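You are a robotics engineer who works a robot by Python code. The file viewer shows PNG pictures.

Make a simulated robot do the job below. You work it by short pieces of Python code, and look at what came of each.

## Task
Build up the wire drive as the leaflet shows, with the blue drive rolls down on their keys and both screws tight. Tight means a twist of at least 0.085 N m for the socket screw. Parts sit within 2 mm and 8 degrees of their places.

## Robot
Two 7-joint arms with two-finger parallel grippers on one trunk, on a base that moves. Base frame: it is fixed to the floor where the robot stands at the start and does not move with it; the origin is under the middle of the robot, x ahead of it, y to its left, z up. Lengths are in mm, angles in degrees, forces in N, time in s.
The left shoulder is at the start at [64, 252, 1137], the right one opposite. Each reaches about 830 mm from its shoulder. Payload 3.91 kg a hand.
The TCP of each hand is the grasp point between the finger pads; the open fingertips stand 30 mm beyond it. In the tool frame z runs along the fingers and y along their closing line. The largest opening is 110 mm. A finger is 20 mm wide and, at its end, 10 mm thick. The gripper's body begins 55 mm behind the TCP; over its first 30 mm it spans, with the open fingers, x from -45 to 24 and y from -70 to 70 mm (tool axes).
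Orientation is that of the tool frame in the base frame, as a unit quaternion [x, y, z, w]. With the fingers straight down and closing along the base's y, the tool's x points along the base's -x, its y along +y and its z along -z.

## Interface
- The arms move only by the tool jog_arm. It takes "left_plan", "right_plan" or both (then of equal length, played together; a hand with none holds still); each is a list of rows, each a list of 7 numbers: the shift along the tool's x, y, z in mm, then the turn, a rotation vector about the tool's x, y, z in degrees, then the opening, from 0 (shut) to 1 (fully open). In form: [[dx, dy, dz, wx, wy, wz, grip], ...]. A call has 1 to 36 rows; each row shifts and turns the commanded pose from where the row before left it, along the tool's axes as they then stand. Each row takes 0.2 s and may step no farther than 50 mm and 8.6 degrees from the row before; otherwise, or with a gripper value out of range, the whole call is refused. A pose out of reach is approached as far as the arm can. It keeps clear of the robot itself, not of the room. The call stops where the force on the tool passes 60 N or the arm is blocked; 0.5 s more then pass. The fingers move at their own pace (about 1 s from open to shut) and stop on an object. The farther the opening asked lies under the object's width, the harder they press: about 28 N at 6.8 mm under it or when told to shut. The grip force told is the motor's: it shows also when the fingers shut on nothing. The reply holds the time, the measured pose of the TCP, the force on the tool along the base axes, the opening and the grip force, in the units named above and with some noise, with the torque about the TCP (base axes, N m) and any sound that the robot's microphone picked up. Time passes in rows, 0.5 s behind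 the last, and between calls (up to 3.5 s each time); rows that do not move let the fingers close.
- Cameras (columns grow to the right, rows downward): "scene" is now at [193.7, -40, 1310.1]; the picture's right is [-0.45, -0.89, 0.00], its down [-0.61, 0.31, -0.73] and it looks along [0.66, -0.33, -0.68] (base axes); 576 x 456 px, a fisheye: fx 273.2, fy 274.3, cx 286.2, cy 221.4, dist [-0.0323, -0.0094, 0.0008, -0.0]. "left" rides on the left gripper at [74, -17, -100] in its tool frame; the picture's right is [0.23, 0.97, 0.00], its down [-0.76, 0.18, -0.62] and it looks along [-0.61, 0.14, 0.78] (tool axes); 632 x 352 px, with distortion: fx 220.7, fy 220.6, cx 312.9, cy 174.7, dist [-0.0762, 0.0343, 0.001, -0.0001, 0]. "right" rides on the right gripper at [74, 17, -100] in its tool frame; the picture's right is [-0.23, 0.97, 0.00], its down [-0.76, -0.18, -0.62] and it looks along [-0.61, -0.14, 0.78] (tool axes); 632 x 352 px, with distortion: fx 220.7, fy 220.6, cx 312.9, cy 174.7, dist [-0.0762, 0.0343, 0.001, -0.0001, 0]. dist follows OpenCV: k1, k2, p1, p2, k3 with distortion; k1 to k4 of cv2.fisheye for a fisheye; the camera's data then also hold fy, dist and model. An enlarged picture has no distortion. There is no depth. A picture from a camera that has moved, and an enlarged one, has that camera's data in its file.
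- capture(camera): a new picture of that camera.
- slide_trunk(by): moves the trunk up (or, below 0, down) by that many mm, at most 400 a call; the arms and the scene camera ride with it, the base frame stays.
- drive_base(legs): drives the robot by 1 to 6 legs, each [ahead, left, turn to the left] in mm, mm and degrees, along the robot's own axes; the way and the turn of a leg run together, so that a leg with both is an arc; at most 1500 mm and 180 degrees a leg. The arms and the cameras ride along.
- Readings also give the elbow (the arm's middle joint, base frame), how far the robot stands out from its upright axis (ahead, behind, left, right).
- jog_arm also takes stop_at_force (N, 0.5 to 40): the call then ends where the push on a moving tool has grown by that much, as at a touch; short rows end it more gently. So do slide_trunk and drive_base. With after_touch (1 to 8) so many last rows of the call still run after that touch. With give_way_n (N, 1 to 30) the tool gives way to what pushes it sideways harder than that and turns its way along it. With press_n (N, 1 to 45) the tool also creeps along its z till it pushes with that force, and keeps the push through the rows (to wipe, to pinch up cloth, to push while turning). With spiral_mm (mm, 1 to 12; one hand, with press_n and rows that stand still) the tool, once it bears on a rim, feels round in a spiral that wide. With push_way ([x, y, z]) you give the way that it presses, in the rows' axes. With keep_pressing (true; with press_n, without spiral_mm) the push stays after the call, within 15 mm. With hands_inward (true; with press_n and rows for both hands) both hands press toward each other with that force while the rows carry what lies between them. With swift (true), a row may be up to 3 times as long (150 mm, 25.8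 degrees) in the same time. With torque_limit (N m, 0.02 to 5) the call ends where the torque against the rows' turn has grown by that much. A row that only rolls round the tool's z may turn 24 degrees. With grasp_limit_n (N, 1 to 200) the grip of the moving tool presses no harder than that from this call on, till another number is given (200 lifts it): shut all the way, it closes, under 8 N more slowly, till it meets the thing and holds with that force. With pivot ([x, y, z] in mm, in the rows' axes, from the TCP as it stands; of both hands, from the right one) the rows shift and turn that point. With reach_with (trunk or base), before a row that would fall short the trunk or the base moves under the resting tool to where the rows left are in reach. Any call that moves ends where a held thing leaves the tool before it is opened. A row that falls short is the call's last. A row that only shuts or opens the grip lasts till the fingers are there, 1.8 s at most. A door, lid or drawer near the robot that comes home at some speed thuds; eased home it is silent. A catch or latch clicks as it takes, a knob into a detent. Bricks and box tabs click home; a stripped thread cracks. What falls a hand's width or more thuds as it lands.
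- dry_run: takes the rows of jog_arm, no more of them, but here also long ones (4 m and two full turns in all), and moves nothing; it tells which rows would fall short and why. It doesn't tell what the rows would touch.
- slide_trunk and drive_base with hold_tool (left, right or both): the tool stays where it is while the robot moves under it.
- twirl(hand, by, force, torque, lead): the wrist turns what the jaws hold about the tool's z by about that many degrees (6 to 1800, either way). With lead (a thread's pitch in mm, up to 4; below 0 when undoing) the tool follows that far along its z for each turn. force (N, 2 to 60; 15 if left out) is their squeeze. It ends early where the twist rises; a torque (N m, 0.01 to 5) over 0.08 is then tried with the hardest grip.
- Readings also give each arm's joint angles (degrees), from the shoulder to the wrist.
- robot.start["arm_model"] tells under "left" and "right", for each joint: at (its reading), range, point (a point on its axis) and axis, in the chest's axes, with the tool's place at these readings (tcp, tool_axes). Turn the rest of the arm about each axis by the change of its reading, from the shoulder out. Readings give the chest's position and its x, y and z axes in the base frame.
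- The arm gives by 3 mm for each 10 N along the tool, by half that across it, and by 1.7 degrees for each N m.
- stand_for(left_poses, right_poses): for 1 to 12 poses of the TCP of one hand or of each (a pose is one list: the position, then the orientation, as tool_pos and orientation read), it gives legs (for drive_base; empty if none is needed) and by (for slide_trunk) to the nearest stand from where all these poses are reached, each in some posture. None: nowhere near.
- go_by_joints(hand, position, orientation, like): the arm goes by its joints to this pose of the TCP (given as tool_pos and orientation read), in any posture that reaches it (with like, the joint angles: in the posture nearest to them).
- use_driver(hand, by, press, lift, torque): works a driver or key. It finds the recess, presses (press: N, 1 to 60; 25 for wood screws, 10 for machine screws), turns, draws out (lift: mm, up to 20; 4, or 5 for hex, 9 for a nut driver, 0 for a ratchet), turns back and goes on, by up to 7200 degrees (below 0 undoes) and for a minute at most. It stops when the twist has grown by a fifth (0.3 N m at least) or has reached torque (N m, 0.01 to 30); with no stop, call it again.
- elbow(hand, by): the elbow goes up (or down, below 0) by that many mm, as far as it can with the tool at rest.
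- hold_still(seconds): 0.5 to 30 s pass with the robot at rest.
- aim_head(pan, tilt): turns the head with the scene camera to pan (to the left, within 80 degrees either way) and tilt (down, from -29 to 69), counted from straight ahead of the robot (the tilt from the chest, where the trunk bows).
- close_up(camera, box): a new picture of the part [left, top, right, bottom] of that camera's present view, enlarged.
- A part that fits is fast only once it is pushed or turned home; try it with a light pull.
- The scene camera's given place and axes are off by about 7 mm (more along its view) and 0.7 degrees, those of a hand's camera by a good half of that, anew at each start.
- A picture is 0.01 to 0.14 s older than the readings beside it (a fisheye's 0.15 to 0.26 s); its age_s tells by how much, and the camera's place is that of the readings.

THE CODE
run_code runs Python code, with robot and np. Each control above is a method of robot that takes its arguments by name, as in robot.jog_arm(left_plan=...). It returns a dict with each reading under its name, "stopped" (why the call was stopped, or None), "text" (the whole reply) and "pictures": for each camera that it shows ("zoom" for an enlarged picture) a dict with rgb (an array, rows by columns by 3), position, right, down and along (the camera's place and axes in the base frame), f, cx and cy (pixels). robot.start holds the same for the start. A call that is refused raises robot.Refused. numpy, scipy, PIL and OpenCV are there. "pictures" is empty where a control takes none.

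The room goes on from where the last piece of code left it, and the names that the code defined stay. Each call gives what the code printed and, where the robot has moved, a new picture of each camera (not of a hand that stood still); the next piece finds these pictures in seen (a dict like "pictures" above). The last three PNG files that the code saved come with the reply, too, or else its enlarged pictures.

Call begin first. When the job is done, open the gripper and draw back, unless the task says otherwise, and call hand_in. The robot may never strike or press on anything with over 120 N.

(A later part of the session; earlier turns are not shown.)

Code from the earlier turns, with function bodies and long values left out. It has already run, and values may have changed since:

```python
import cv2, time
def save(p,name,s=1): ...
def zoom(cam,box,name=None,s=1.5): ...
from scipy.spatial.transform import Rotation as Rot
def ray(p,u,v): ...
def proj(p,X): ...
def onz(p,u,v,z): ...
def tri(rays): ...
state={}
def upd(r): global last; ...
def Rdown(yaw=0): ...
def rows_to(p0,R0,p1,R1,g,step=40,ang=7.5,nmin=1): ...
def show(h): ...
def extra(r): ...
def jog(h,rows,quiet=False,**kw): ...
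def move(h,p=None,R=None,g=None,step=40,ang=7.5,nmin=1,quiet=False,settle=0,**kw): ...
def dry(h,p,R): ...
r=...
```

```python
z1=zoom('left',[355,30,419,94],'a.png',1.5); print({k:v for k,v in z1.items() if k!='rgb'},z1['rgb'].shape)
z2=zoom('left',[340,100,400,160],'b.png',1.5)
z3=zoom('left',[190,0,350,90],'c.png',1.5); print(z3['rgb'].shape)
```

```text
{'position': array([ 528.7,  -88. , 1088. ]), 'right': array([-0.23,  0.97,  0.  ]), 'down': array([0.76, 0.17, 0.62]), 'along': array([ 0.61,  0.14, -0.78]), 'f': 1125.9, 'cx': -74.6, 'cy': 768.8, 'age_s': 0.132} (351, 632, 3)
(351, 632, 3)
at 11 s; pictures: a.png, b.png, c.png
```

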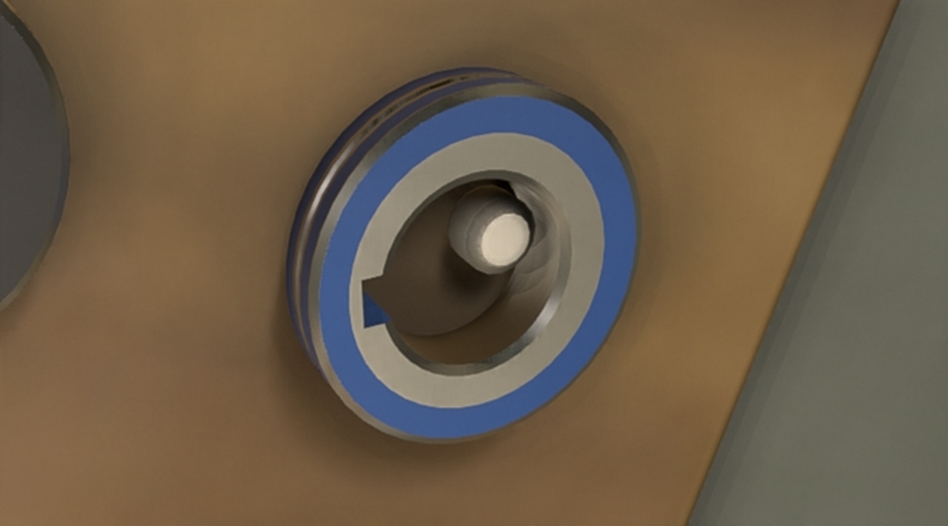

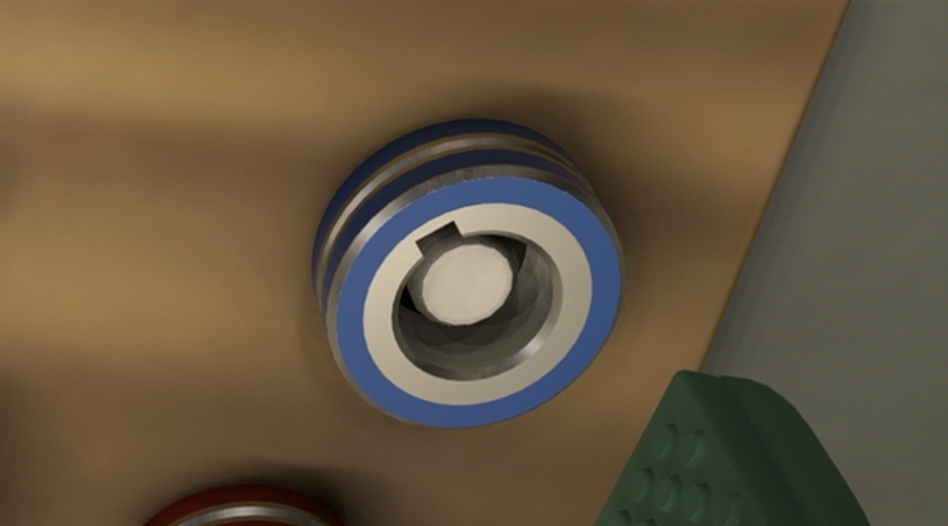

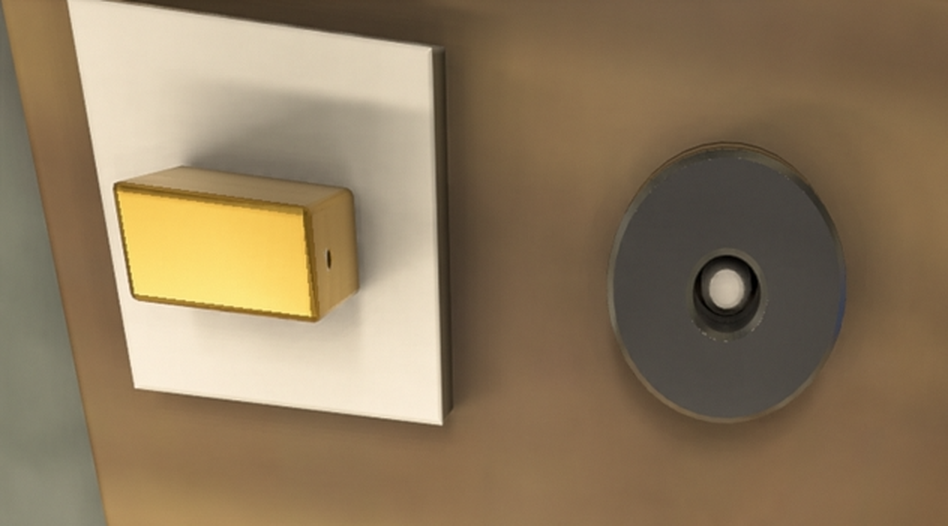

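```python
import pickle
CAL={'left':np.zeros(6),'right':np.zeros(6),'scene':np.zeros(6)}
def cor(p,c):
    c=CAL[c] if isinstance(c,str) else c
    M=np.array([p['right'],p['down'],p['along']],float).T
    U,_,Vt=np.linalg.svd(M); M=U@Vt
    M2=M@Rot.from_rotvec(np.radians(c[3:6])).as_matrix()
    q=dict(p); q['position']=np.array(p['position'])+M@c[:3]; q['right'],q['down'],q['along']=M2[:,0],M2[:,1],M2[:,2]
    return q
def cap(cam):
    return robot.capture(camera=cam)['pictures'][cam]
def zat(cam,X,mag=6,full=None,name=None,s=1.5):
    full=cap(cam) if full is None else full
    H,W=full['rgb'].shape[:2]
    u,v=proj(cor(full,cam),X)[0]
    if not(0<=u<W and 0<=v<H): return None
    w,h=(W/mag,H/mag) if cam!='scene' else (W/mag,W/mag)
    u=min(max(u,w/2),W-w/2); v=min(max(v,h/2),H-h/2)
    z=zoom(cam,[u-w/2,v-h/2,u+w/2,v+h/2],name,s); z['cam']=cam
    return z
full=cap('left')
ringsXY={k:onz(full,*uv,880) for k,uv in dict(b1=(388,64),b2=(370,134),r1=(345,174),r2=(239,141)).items()}
print(ringsXY)
views=[]
def survey(h,pts,mag=5):
    robot.hold_still(seconds=1.0)
    full=cap(h); out={'full':full,'hand':h}
    upd(robot.hold_still(seconds=0.5)); out['p']=state[h]['p']; out['R']=state[h]['R']
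    for k,X in pts.items():
        out[k]=zat(h,X,mag,full)
    return out
views.append(survey('left',ringsXY))
def Rtilt(yaw,tx=0,ty=0): return Rdown(yaw)*Rot.from_euler('xy',[tx,ty],degrees=True)
poses=[([640,-60,950],Rtilt(0)),([600,-60,990],Rtilt(-22,0,0)),([600,-40,980],Rtilt(45)),([610,-10,970],Rtilt(90))]
for p,R in poses: dry('left',p,R)
```

```text
{'b1': array([554.37, -13.66, 880.  ]), 'b2': array([623.05,  -3.32, 880.  ]), 'r1': array([680.66, -12.34, 880.  ]), 'r2': array([ 662.64, -138.42,  880.  ])}
every row is in reach
every row is in reach
every row is in reach
every row is in reach
at 12 s; pictures: scene, 041_zoom.png, 042_zoom.png, 043_zoom.png
```

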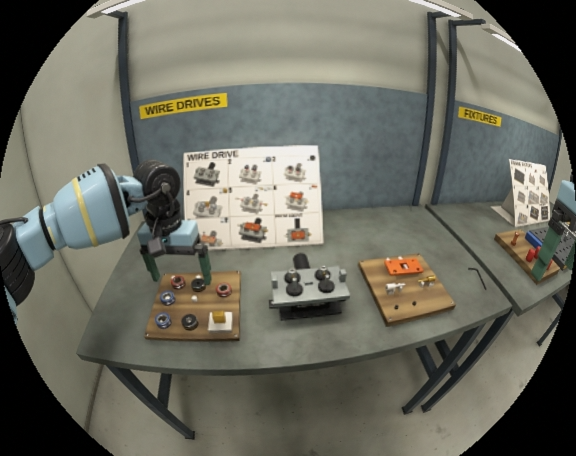

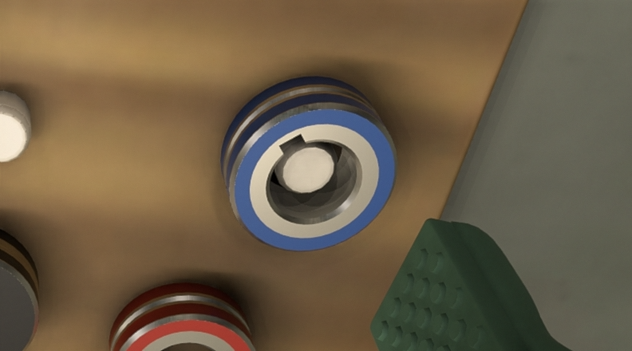

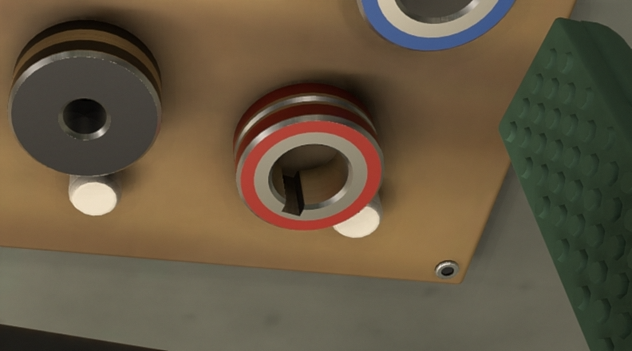

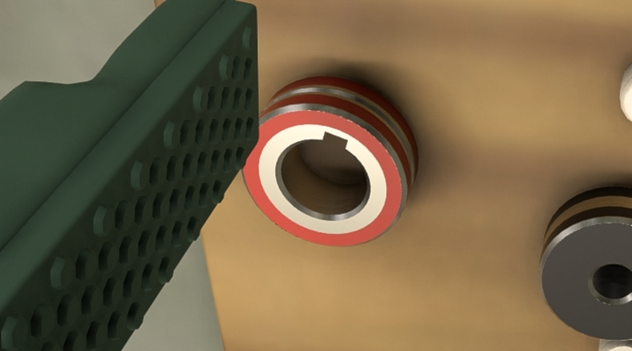

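```python
poses=[([625,-50,950],Rtilt(0)),([580,-70,990],Rtilt(-22,0,0)),([590,-50,1000],Rtilt(0,0,-20)),([600,-40,980],Rtilt(45)),([610,-20,970],Rtilt(90)),([620,-60,1000],Rtilt(135))]
for p,R in poses:
    dry('left',p,R)
    r=move('left',p,R,step=25,ang=6)
    print(state['left']['q'],state['left']['el'])
    if r['stopped']: break
    views.append(survey('left',ringsXY))
def mosaic(ims,cols,s=1):
    ims=[(i['rgb'] if isinstance(i,dict) else i) if i is not None else np.zeros((351,632,3),np.uint8) for i in ims]
    H=max(i.shape[0] for i in ims);W=max(i.shape[1] for i in ims)
    rows=(len(ims)+cols-1)//cols
    o=np.zeros((rows*H,cols*W,3),np.uint8)
    for n,i in enumerate(ims): o[n//cols*H:n//cols*H+i.shape[0],n%cols*W:n%cols*W+i.shape[1]]=i
    return cv2.resize(o,None,fx=s,fy=s,interpolation=cv2.INTER_AREA) if s!=1 else o
save(mosaic([v[k] for v in views for k in ringsXY],4,0.5),'a.png')
```

```text
every row is in reach
left p [625.2 -49.1 950.1] z [-0.002, -0.006, -1.0] yaw 0.2 F [-1.  -0.6 -0.4] M [ 0.    0.   -0.03] op 109.9 gf 0.0 | stop: None
    ["left joints allow a turn about the tool's z of: [20.0, -320.0]"]
[121.2, 32.0, -97.7, 68.9, -84.3, 86.2, -143.6] [356.5, 108.6, 1155.7]
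every row is in reach
left p [577.7 -68.7 990.9] z [-0.003, 0.005, -1.0] yaw -22.4 F [ 0.8 -0.5 -0.2] M [-0.01  0.02  0.  ] op 109.9 gf 0.0 | stop: None
    ["left joints allow a turn about the tool's z of: [10.0, -330.0]"]
[125.1, 36.5, -95.5, 83.6, -83.4, 90.6, -155.9] [345.4, 128.1, 1177.2]
every row is in reach
left p [ 589.7  -52.8 1000.7] z [0.344, -0.005, -0.939] yaw -0.3 F [-0.6 -0.8 -0.7] M [-0.01  0.01 -0.01] op 109.9 gf 0.0 | stop: None
    ["left joints allow a turn about the tool's z of: [40.0, -300.0]"]
[126.7, 45.4, -96.7, 98.5, -99.1, 77.1, -126.0] [313.0, 171.7, 1176.4]
every row is in reach
left p [599.5 -39.1 979. ] z [-0.002, 0.006, -1.0] yaw 44.9 F [ 0.   0.4 -0.2] M [ 0.    0.01 -0.02] op 109.9 gf 0.0 | stop: None
    ["left joints allow a turn about the tool's z of: [70.0, -270.0]"]
[123.8, 36.7, -96.4, 76.9, -84.2, 89.4, -95.7] [345.8, 129.1, 1172.0]
every row is in reach
left p [608.4 -19.9 971.9] z [-0.001, -0.004, -1.0] yaw 89.8 F [ 0.6 -0.3  1. ] M [ 0.03  0.03 -0.01] op 109.9 gf 0.1 | stop: None
    ["left joints allow a turn about the tool's z of: [110.0, -230.0]"]
[124.5, 37.4, -98.7, 74.0, -82.9, 87.7, -54.4] [341.6, 135.6, 1171.0]
every row is in reach
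left p [620.6 -60.  999.4] z [-0.002, -0.004, -1.0] yaw 135.2 F [ 0.2 -0.1  0.8] M [0.04 0.01 0.  ] op 109.9 gf 0.1 | stop: None
    ["left joints allow a turn about the tool's z of: [160.0, -180.0]"]
[126.7, 31.1, -97.9, 69.3, -81.0, 90.2, -7.5] [359.0, 103.1, 1183.3]
at 31 s; pictures: scene, left, a.png
```

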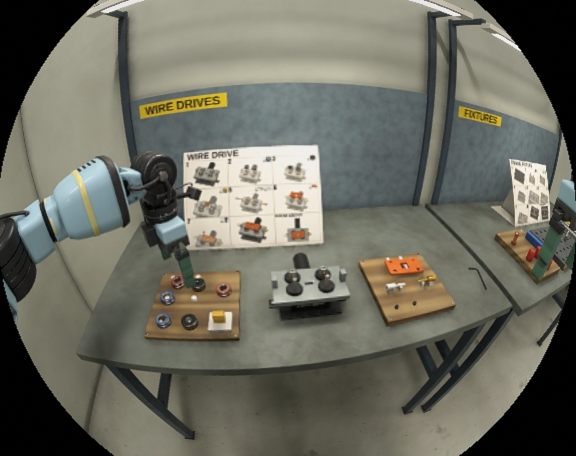

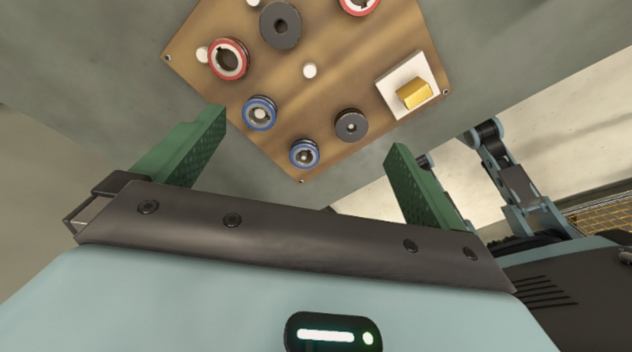

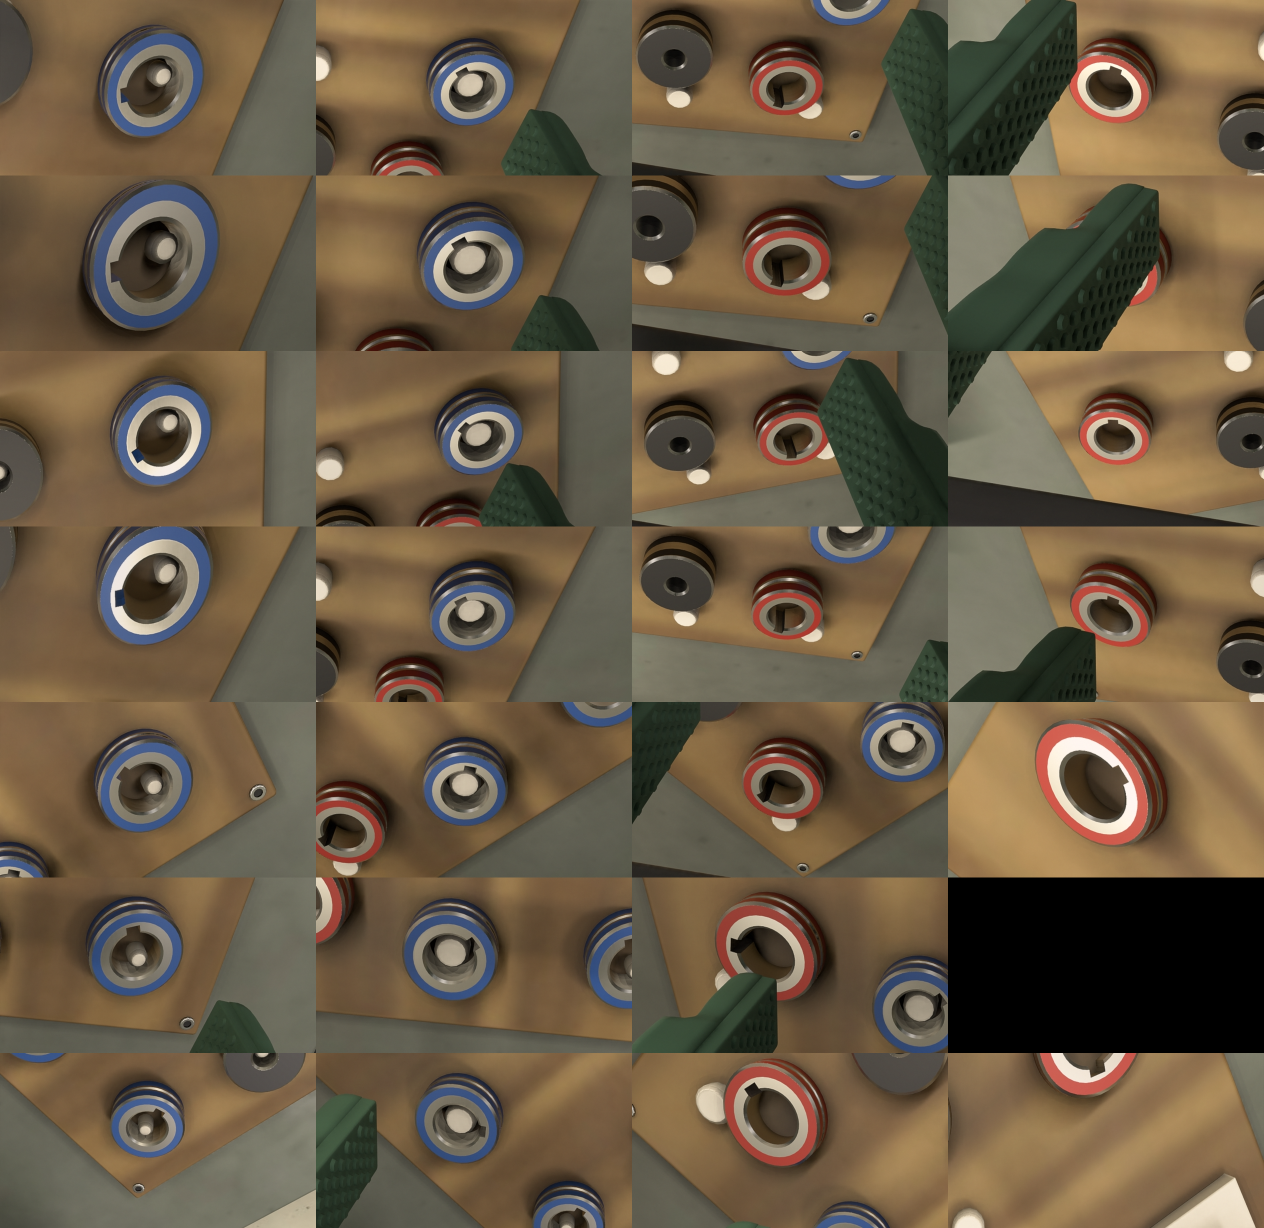

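```python
from scipy.optimize import least_squares
from scipy import ndimage as ndi
def ring_contour(z,col,near=None):
    im=z['rgb'].astype(float)
    r,g,b=im[...,0],im[...,1],im[...,2]
    sc=(b-r)/(r+g+b+1) if col=='b' else (r-g)/(r+g+b+1)
    th=0.08 if col=='b' else 0.22
    m=(ndi.gaussian_filter(sc,0.8)>th).astype(np.uint8)
    cs,hi=cv2.findContours(m,cv2.RETR_CCOMP,cv2.CHAIN_APPROX_NONE)
    best=None
    for c,h in zip(cs,hi[0] if hi is not None else []):
        if h[3]<0 or len(c)<150: continue
        e=cv2.fitEllipse(c); A=cv2.contourArea(c)
        if abs(A/(np.pi*e[1][0]*e[1][1]/4)-1)>0.03 or min(e[1])/max(e[1])<0.4: continue
        d=np.hypot(*(np.array(e[0])-(near if near is not None else [316,175])))
        if d<130 and (best is None or d<best[0]): best=(d,c[:,0].astype(float),e)
    return best
def rays_v(p,uv):
    x=(uv[:,0]-p['cx'])/p['f']; y=(uv[:,1]-p['cy'])/p.get('fy',p['f'])
    d=x[:,None]*np.array(p['right'])+y[:,None]*np.array(p['down'])+np.array(p['along'])
    return d
def onz_v(p,uv,z):
    d=rays_v(p,np.atleast_2d(np.array(uv,float))); o=np.array(p['position']); return o+d*((z-o[2])/d[:,2])[:,None]
obs=[]
for i,v in enumerate(views):
    for k in ringsXY:
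        if v[k] is None: continue
        b=ring_contour(v[k],k[0])
        if b is None: continue
        obs.append((i,k,v[k],b[1][::6]))
print([(o[0],o[1]) for o in obs])
keys=list(ringsXY)
def resid(x,obs,verbose=False):
    c=x[:6]; out=[]
    for i,k,z,uv in obs:
        j=keys.index(k); C=x[6+3*j:9+3*j]; rr=x[18+(k[0]=='r')]
        X=onz_v(cor(z,c),uv,C[2]); d=np.hypot(X[:,0]-C[0],X[:,1]-C[1])-rr
        out.append(d/np.sqrt(len(d))*5)
        if verbose:
            A=np.c_[2*X[:,0],2*X[:,1],np.ones(len(X))]; s=np.linalg.lstsq(A,X[:,0]**2+X[:,1]**2,rcond=None)[0]
            print(i,k,s[:2]-C[:2],round(np.sqrt(s[2]+s[0]**2+s[1]**2),2))
    out.append(c[:3]/4*0.3); out.append(c[3:]/0.4*0.3)
    return np.concatenate(out)
x0=np.r_[np.zeros(6),np.concatenate([ringsXY[k] for k in keys]),12,12]
sol=least_squares(resid,x0,args=(obs,),loss='soft_l1',f_scale=0.5)
print(sol.x[:6],sol.x[6:18].reshape(4,3),sol.x[18:]); resid(sol.x,obs,True)
```

```text
[(0, 'b1'), (0, 'b2'), (0, 'r1'), (0, 'r2'), (1, 'b1'), (1, 'b2'), (1, 'r1'), (2, 'b1'), (2, 'b2'), (2, 'r1'), (2, 'r2'), (3, 'b1'), (3, 'b2'), (3, 'r1'), (3, 'r2'), (4, 'b1'), (4, 'b2'), (4, 'r1'), (4, 'r2'), (5, 'b1'), (5, 'b2'), (6, 'b1'), (6, 'b2'), (6, 'r1')]
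[ 4.23  8.51  1.15  0.48 -0.96  0.57] [[ 559.92  -10.36  884.12]
 [ 629.61    0.25  884.41]
 [ 686.72  -11.28  884.11]
 [ 666.59 -136.49  884.08]] [13.95 14.06]
0 b1 [ 0.05 -0.64] 13.93
0 b2 [-0.2  -0.86] 13.92
0 r1 [-0.29 -0.85] 13.92
0 r2 [ 0.26 -0.37] 14.16
1 b1 [0.11 0.1 ] 13.95
1 b2 [ 0.12 -0.01] 13.93
1 r1 [0.18 0.01] 13.93
2 b1 [0.29 0.45] 14.09
2 b2 [0.25 0.42] 14.03
2 r1 [0.2  0.37] 14.0
2 r2 [0.47 0.38] 14.14
3 b1 [-0.01  0.45] 14.08
3 b2 [0.08 0.2 ] 14.01
3 r1 [ 0.26 -0.16] 13.98
3 r2 [-0.38 -0.21] 14.05
4 b1 [-0.69 -0.12] 13.83
4 b2 [-0.83 -0.32] 13.86
4 r1 [-0.73 -0.17] 13.92
4 r2 [-0.27  0.23] 14.17
5 b1 [ 0.85 -0.18] 13.79
5 b2 [0.85 0.11] 13.88
6 b1 [-0.55 -0.22] 13.9
6 b2 [-0.32  0.25] 13.94
6 r1 [0.18 0.58] 14.18
at 31 s; pictures: none, as the robot has not moved
```

```python
CAL['left']=sol.x[:6].copy()
for j,k in enumerate(keys): ringsXY[k]=sol.x[6+3*j:9+3*j].copy()
r=move('left',[590,-60,1000],Rtilt(0),step=25,ang=8)
fing=[]
def tool2w(h,X): return state[h]['p']+state[h]['R'].apply(X)
for g in (1.0,0.6,0.3,0.0):
    jog('left',[[0,0,0,0,0,0,g]]*3)
    full=cap('left'); o=state['left']['op']
    a=zat('left',tool2w('left',[0,o/2,24]),6,full); b=zat('left',tool2w('left',[0,-o/2,24]),6,full)
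    fing.append(dict(o=o,a=a,b=b,full=full,p=state['left']['p'],R=state['left']['R']))
def draw(z,Xs,col=(255,0,0),s=1,cam=None,lines=True,im=None):
    if im is None:
        im=z['rgb'].copy()
        if s!=1: im=cv2.resize(im,None,fx=s,fy=s,interpolation=cv2.INTER_CUBIC)
    q=cor(z,cam or z['cam'])
    for X in Xs:
        uv=(proj(q,X)+0.5)*s-0.5
        if len(uv)==1: cv2.drawMarker(im,tuple(int(round(a)) for a in uv[0]),col,cv2.MARKER_CROSS,12,1)
        else: cv2.polylines(im,[np.round(uv*16).astype(np.int32)],False,col,1,cv2.LINE_AA,4)
    return im
ims=[]
for f in fing:
    for k,sg in (('b',-1),('a',1)):
        o=f['o']/2*sg
        W=lambda L:f['p']+f['R'].apply(np.array(L,float))
        ims.append(draw(f[k],[W([[10,o,0],[10,o,30],[-10,o,30],[-10,o,0]]),W([[10,o,30],[10,o+10*sg,30],[10,o+10*sg,10]])]))
save(mosaic(ims,2),'a.png')
```

```text
left p [590.8 -59.3 998.9] z [0.008, 0.0, -1.0] yaw 0.1 F [ 0.   0.  -0.3] M [ 0.02 -0.02 -0.02] op 109.9 gf 0.1 | stop: None
    ["left joints allow a turn about the tool's z of: [30.0, -310.0]"]
left p [590.7 -59.1 999.1] z [0.006, 0.0, -1.0] yaw 0.2 F [-0.2 -1.   0.1] M [ 0.   -0.01 -0.01] op 109.9 gf 0.1 | stop: None
    ["left joints allow a turn about the tool's z of: [30.0, -310.0]"]
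left p [590.7 -59.1 999.3] z [0.006, 0.0, -1.0] yaw 0.2 F [ 0.2 -0.5  0.6] M [0.   0.01 0.01] op 66.2 gf 0.0 | stop: None
    ["left joints allow a turn about the tool's z of: [30.0, -310.0]"]
left p [590.7 -59.1 999.3] z [0.006, 0.0, -1.0] yaw 0.2 F [-0.1 -0.2  0.5] M [0.   0.02 0.05] op 33.1 gf 0.1 | stop: None
    ["left joints allow a turn about the tool's z of: [30.0, -310.0]"]
left p [590.8 -59.1 999.3] z [0.006, 0.0, -1.0] yaw 0.2 F [-0.3 -0.5  0.2] M [-0.01 -0.02 -0.04] op 0.0 gf 21.2 | stop: None
    ["left joints allow a turn about the tool's z of: [30.0, -310.0]"]
at 39 s; pictures: scene, left, a.png
```

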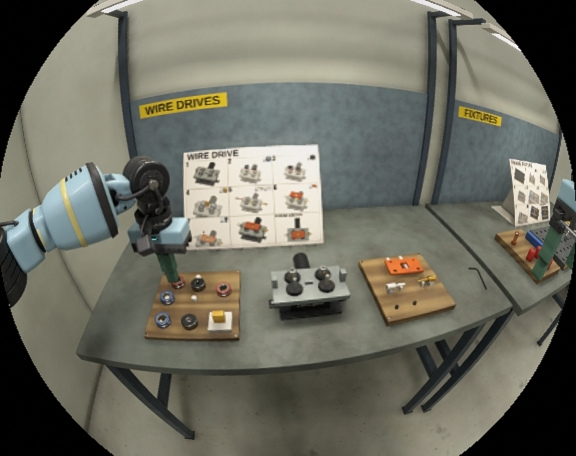

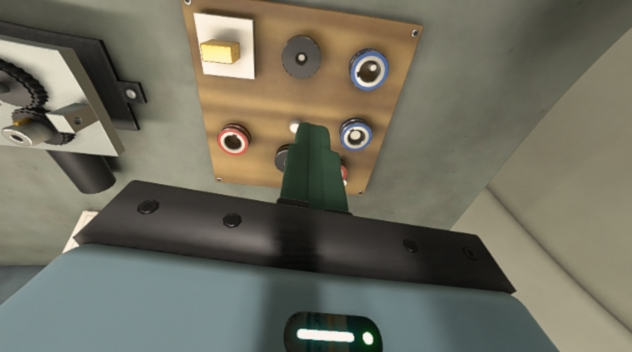

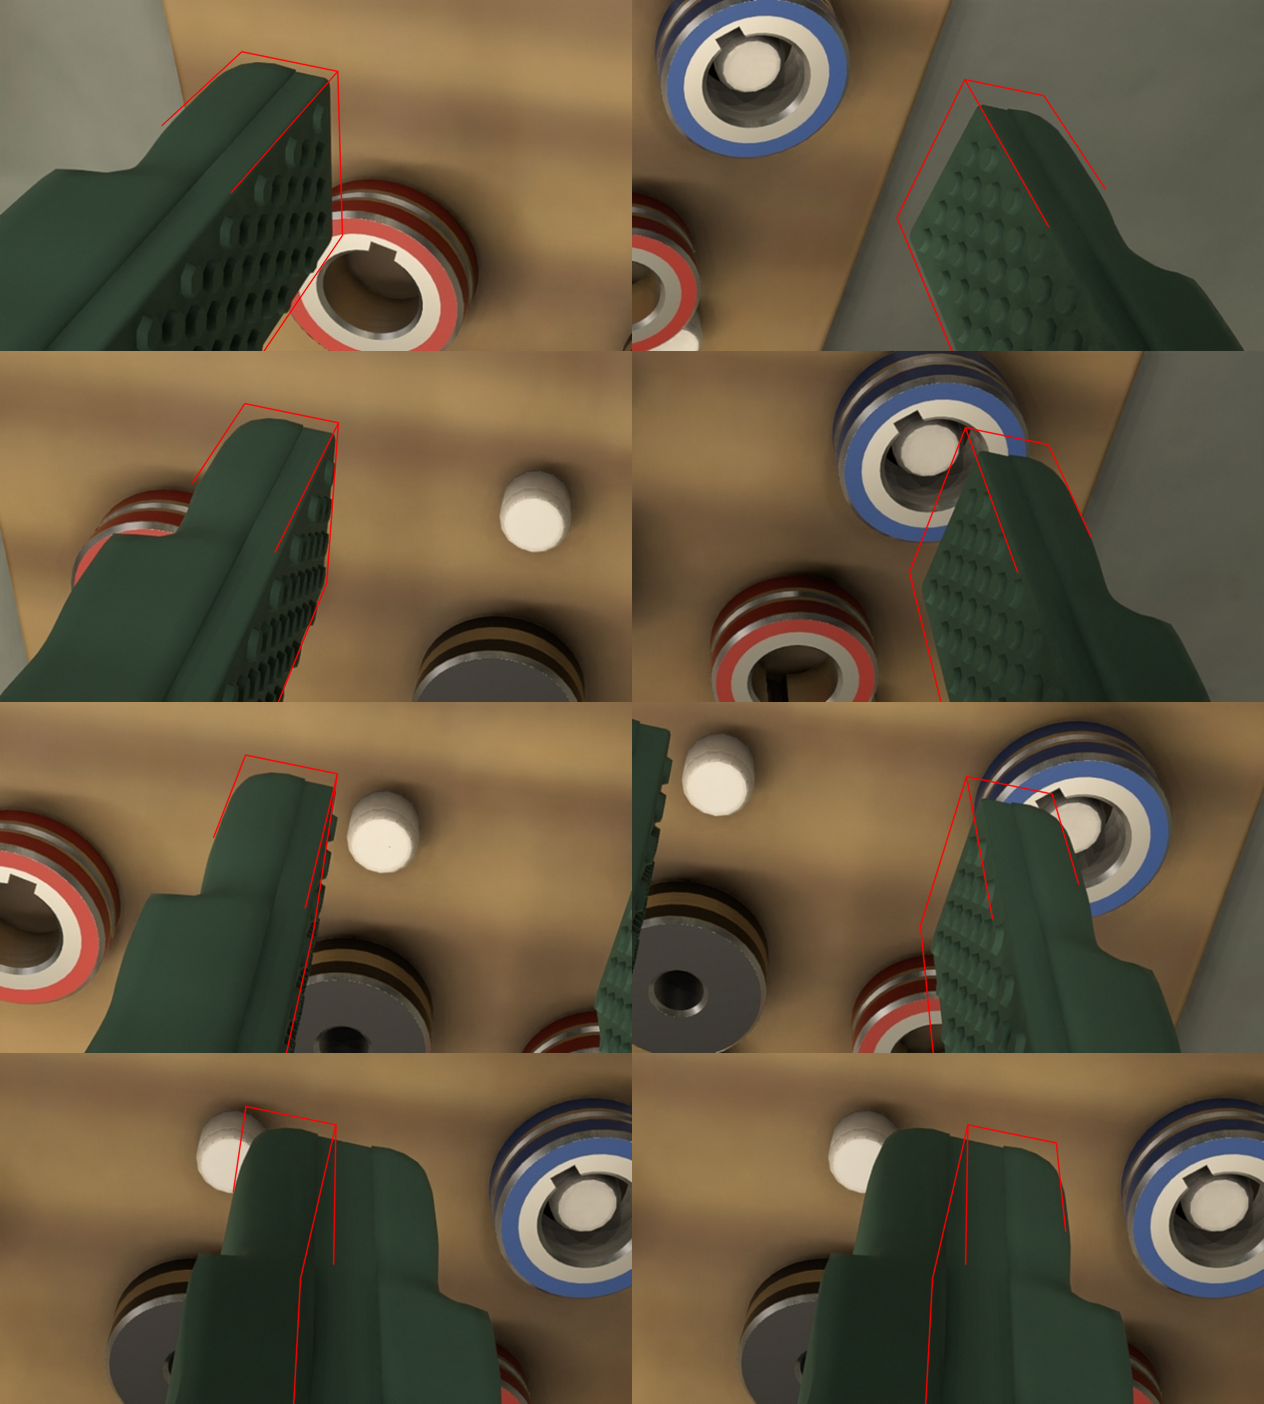

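```python
fobs=[(0,'b',1,(329,79)),(0,'b',-1,(331,243)),(0,'a',1,(348,105)),(0,'a',-1,(278,236)),(1,'b',1,(334,82)),(1,'a',1,(349,100)),(1,'a',-1,(290,235)),(2,'b',1,(335,84)),(2,'a',1,(349,96)),(2,'a',-1,(302,238))]
def fres(c,hw,rec,fing,fobs,zt=30):
    out=[]
    for i,k,sx,uv in fobs:
        f=fing[i]; sg=1 if k=='a' else -1
        X=f['p']+f['R'].apply([sx*hw,sg*(f['o']/2+rec),zt])
        out.append((proj(cor(f[k],c),X)[0]-uv)*0.12)
    return np.concatenate(out)
s2=least_squares(lambda x:np.r_[fres(x[:6],x[6],x[7],fing,fobs)/0.2,x[:3]/4,x[3:6]/0.4],np.r_[CAL['left'],10,0.5]); print('fingers only',s2.x,np.abs(s2.fun[:-6]).max()*0.2)
def res2(x,tilt):
    c=x[:6]; out=[]
    for i,k,z,uv in obs:
        j=keys.index(k); C=x[6+3*j:9+3*j]; rr=14
        q=cor(z,c)
        if tilt:
            Rt=Rot.from_rotvec(np.radians([x[20],x[21],0])); P0=views[i]['p']
            q['position']=P0+Rt.apply(q['position']-P0)
            for a in ('right','down','along'): q[a]=Rt.apply(q[a])
        X=onz_v(q,uv,C[2]); d=np.hypot(X[:,0]-C[0],X[:,1]-C[1])-x[22]
        out.append(d/np.sqrt(len(d))*5)
    out.append(c[:3]/4*0.5); out.append(c[3:]/0.4*0.5); out.append(x[20:22]*0.3)
    out.append(fres(c,x[18],x[19],fing,fobs)*5)
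    return np.concatenate(out)
for tilt in (0,1):
    s3=least_squares(res2,np.r_[sol.x[:18],10,0.5,0,0,14],args=(tilt,))
    print(s3.cost,s3.x[:6],s3.x[6:18].reshape(4,3),s3.x[18:],np.abs(fres(s3.x[:6],s3.x[18],s3.x[19],fing,fobs)).max())
```

```text
fingers only [ 1.41  4.86  2.88 -0.11 -0.07  0.05  9.69  0.84] 0.34654983782607246
99.6030114534451 [ 2.07  5.62  2.41  0.12 -0.32  0.28] [[ 559.56  -11.11  881.88]
 [ 629.3     0.3   882.1 ]
 [ 686.07  -10.87  882.67]
 [ 665.99 -135.28  884.03]] [ 9.72  0.98  0.    0.   13.99] 0.5431431482524237
91.07710108904787 [ 1.94  5.28  2.07 -0.02 -0.28  0.3 ] [[ 559.03  -12.28  882.01]
 [ 628.82   -0.79  881.68]
 [ 685.58  -12.02  882.23]
 [ 665.41 -136.36  884.99]] [ 9.76  1.05 -0.64  0.25 13.96] 0.5600482218591992
at 39 s; pictures: none, as the robot has not moved
```

```python
s3=least_squares(res2,np.r_[sol.x[:18],10,0.5,0,0,14],args=(0,))
CAL['left']=s3.x[:6].copy()
for j,k in enumerate(keys): ringsXY[k]=s3.x[6+3*j:9+3*j].copy()
move('left',[600,-150,1030],Rtilt(0),g=1,step=25)
move('left',[620,-330,1030],Rtilt(0),g=1,step=25,settle=3)
print(state['left']['q'],state['left']['el'])
full=cap('left'); 
dv=[]
```

```text
left p [ 598.  -150.9 1029.8] z [-0.004, 0.006, -1.0] yaw -0.2 F [ 0.  -0.1  0.1] M [-0.02  0.    0.  ] op 110.1 gf 0.1 | stop: None
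    ["left joints allow a turn about the tool's z of: [40.0, -310.0]"]
left p [ 621.  -331.  1030.6] z [0.002, -0.002, -1.0] yaw -0.1 F [-0.1  0.6 -0.5] M [-0.02  0.    0.02] op 110.1 gf 0.1 | stop: None
    ["left joints allow a turn about the tool's z of: [30.0, -310.0]"]
[126.3, -12.2, -92.0, 31.2, -81.7, 95.5, -136.8] [377.9, -140.7, 1185.4]
at 43 s; pictures: scene, left
```

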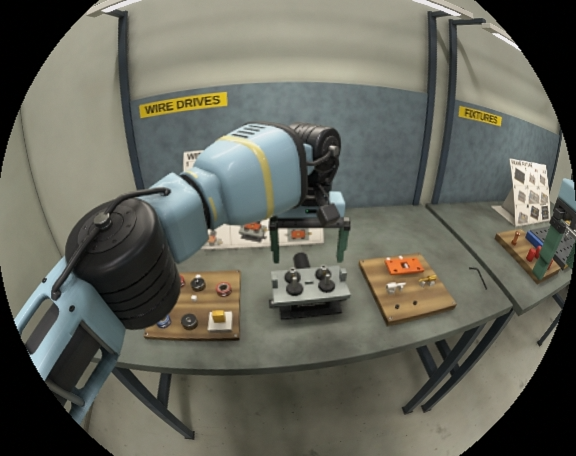

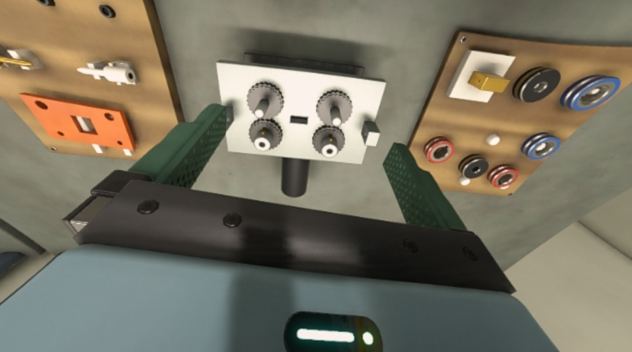

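```python
sc=cap('scene')
print([onz(sc,u,v,860) for u,v in [(100,357),(300,365),(500,318)]])
print('feet',[onz(sc,u,v,0) for u,v in [(190,438),(407,411)]])
zz=zoom('left',[205,45,400,175],'a.png',2)
print(last['text'])
```

```text
[array([433.33, 113.22, 860.  ]), array([ 481.77, -320.26,  860.  ]), array([ 526.64, -853.73,  860.  ])]
feet [array([481.01, 159.78,   0.  ]), array([ 614.85, -902.95,    0.  ])]
time: 42.7
left_tool_pos: [621.0, -331.0, 1030.6]
left_orientation: [0.001, 1.0, -0.001, 0.001]
left_force: [-0.1, 0.6, -0.5]
left_mean force: [0.12, 0.04, 0.39]
left_moment: [-0.02, 0.0, 0.02]
left_opening: 110.1
left_grip_force: 0.1
left_joint angles: [126.3, -12.2, -92.0, 31.2, -81.7, 95.5, -136.8]
left_elbow: [377.9, -140.7, 1185.4]
right_tool_pos: [378.5, -686.4, 1172.4]
right_orientation: [-0.003, 1.0, 0.0, 0.001]
right_force: [-0.3, 0.4, -0.3]
right_mean force: [0.11, 0.25, -0.23]
right_moment: [0.02, 0.0, -0.03]
right_opening: 110.3
right_grip_force: 0.0
right_joint angles: [22.2, 120.5, 26.9, 111.3, 126.0, -96.2, 32.0]
right_elbow: [110.8, -825.7, 1311.0]
left joints allow a turn about the tool's z of: [30.0, -310.0]
trunk travel left (down, up): [-400.0, 114.0]
robot x, y, heading: [-2.2, -294.3, 0.4]
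stands out: [673.0, 292.0, 317.0, 612.0]
chest position: [48.0, -297.2, 1143.6]
chest axes: [[0.8911, 0.0052, -0.4537], [-0.0057, 1.0, 0.0002], [0.4537, 0.0024, 0.8911]]
head pan, tilt: [0.1, 29.9]
at 43 s; pictures: a.png
```

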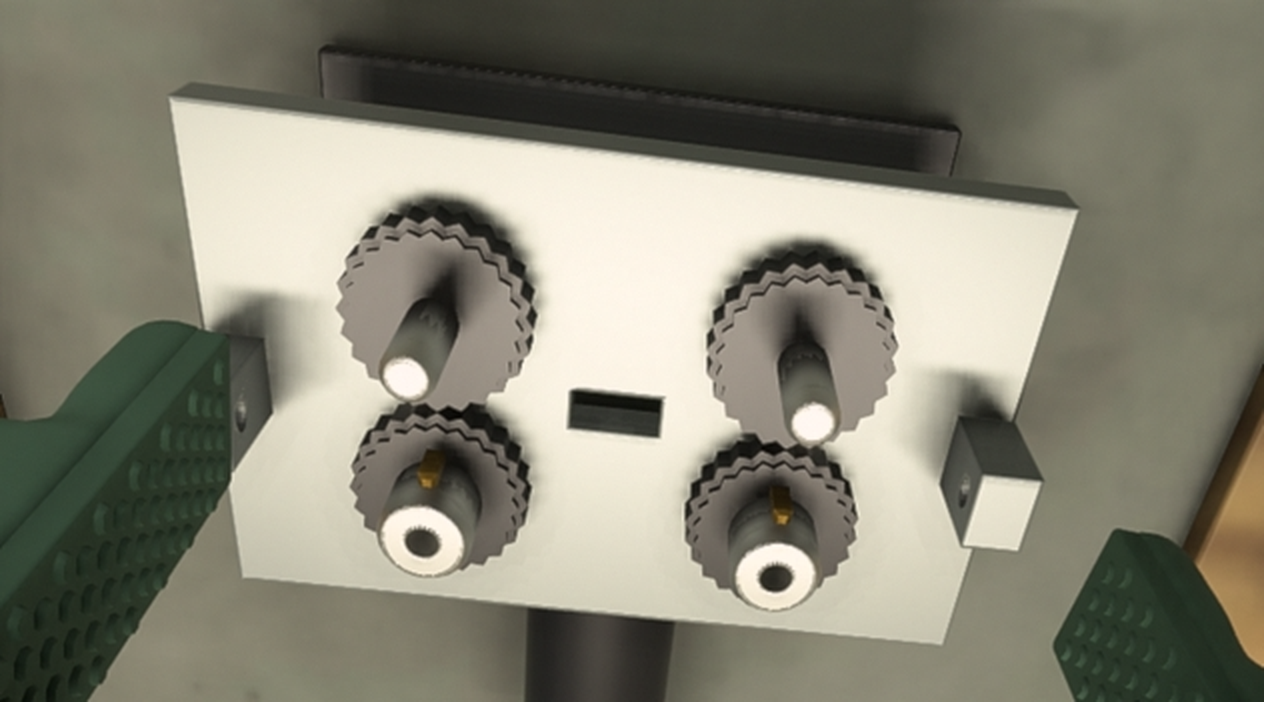

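```python
r=upd(robot.drive_base(legs=[[75,-65,5]],hold_tool='left')); print(r['text'])
r=upd(robot.aim_head(pan=0,tilt=25)); 
r=upd(robot.hold_still(seconds=2)); show('left'); show('right')
```

```text
time: 45.7
left_tool_pos: [622.7, -330.8, 1030.0]
left_orientation: [-0.003, 1.0, -0.001, 0.001]
left_force: [0.0, 0.5, -0.4]
left_moment: [-0.02, -0.02, 0.0]
left_opening: 110.1
left_grip_force: 0.0
left_joint angles: [127.5, 4.0, -91.3, 70.0, -79.8, 93.0, -118.8]
left_elbow: [446.5, -76.9, 1195.2]
right_tool_pos: [491.2, -713.6, 1174.2]
right_orientation: [-0.046, 0.999, 0.0, 0.0]
right_force: [-0.8, -0.1, 0.0]
right_moment: [0.01, 0.01, 0.04]
right_opening: 110.3
right_grip_force: 0.0
right_joint angles: [21.8, 120.4, 26.7, 111.5, 125.8, -95.8, 32.0]
right_elbow: [236.7, -879.4, 1312.3]
trunk travel left (down, up): [-400.0, 114.0]
robot x, y, heading: [79.3, -359.5, 5.3]
stands out: [592.0, 291.0, 316.0, 612.0]
chest position: [125.7, -353.0, 1146.0]
chest axes: [[0.8891, 0.0822, -0.4503], [-0.092, 0.9958, 0.0001], [0.4484, 0.0413, 0.8929]]
head pan, tilt: [0.1, 29.9]
left p [ 622.6 -330.7 1030. ] z [0.002, -0.002, -1.0] yaw 0.3 F [-0.6 -0.4 -0.4] M [ 0.03 -0.04 -0.01] op 110.1 gf 0.1 | stop: None
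right p [ 491.  -713.5 1174.3] z [0.0, 0.0, -1.0] yaw 5.3 F [-1.2 -0.5 -0.4] M [-0.01  0.    0.01] op 110.3 gf 0.0 | stop: None
at 49 s; pictures: scene, right
```

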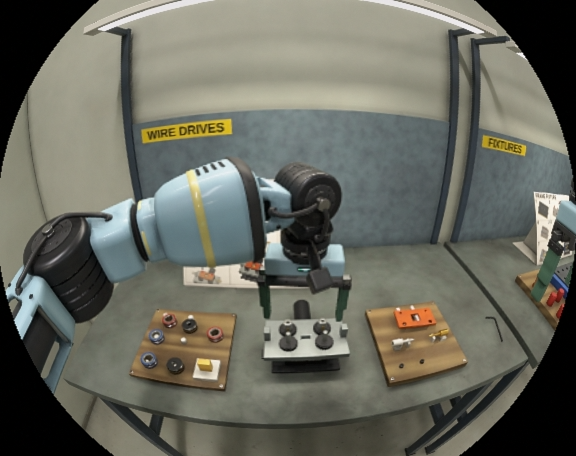

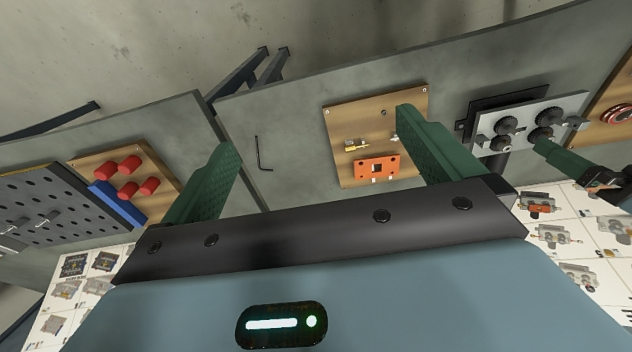

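```python
upd(robot.aim_head(pan=0,tilt=45))
dv=[]
DC=np.array([620,-337,935.])
for p,R in [([640,-335,1000],Rtilt(5)),([590,-335,1000],Rtilt(5,0,-15)),([625,-315,1000],Rtilt(85))]:
    move('left',p,R,step=20,ang=6,settle=4)
    full=cap('left'); u,v=proj(cor(full,'left'),DC)[0]
    z=zat('left',DC,2.4,full); dv.append(z)
for i,n in enumerate('abc'): save(dv[i],n+'.png',2)
```

```text
left p [ 640.8 -335.6 1002.3] z [0.002, 0.0, -1.0] yaw 4.8 F [0.6 1.2 0.4] M [-0.02  0.01 -0.03] op 110.1 gf 0.1 | stop: None
    ["left joints allow a turn about the tool's z of: [50.0, -300.0]"]
left p [ 590.1 -334.5  998.2] z [0.257, 0.023, -0.966] yaw 4.9 F [ 0.  -0.5  0. ] M [-0.02 -0.02 -0.01] op 110.1 gf 0.1 | stop: None
    ["left joints allow a turn about the tool's z of: [70.0, -270.0]"]
left p [ 623.4 -316.4  999.9] z [-0.003, 0.003, -1.0] yaw 85.5 F [-1.3 -0.1 -0.4] M [ 0.01  0.01 -0.01] op 110.1 gf 0.0 | stop: None
    ["left joints allow a turn about the tool's z of: [130.0, -210.0]"]
at 56 s; pictures: scene, left, a.png, b.png, c.png
```

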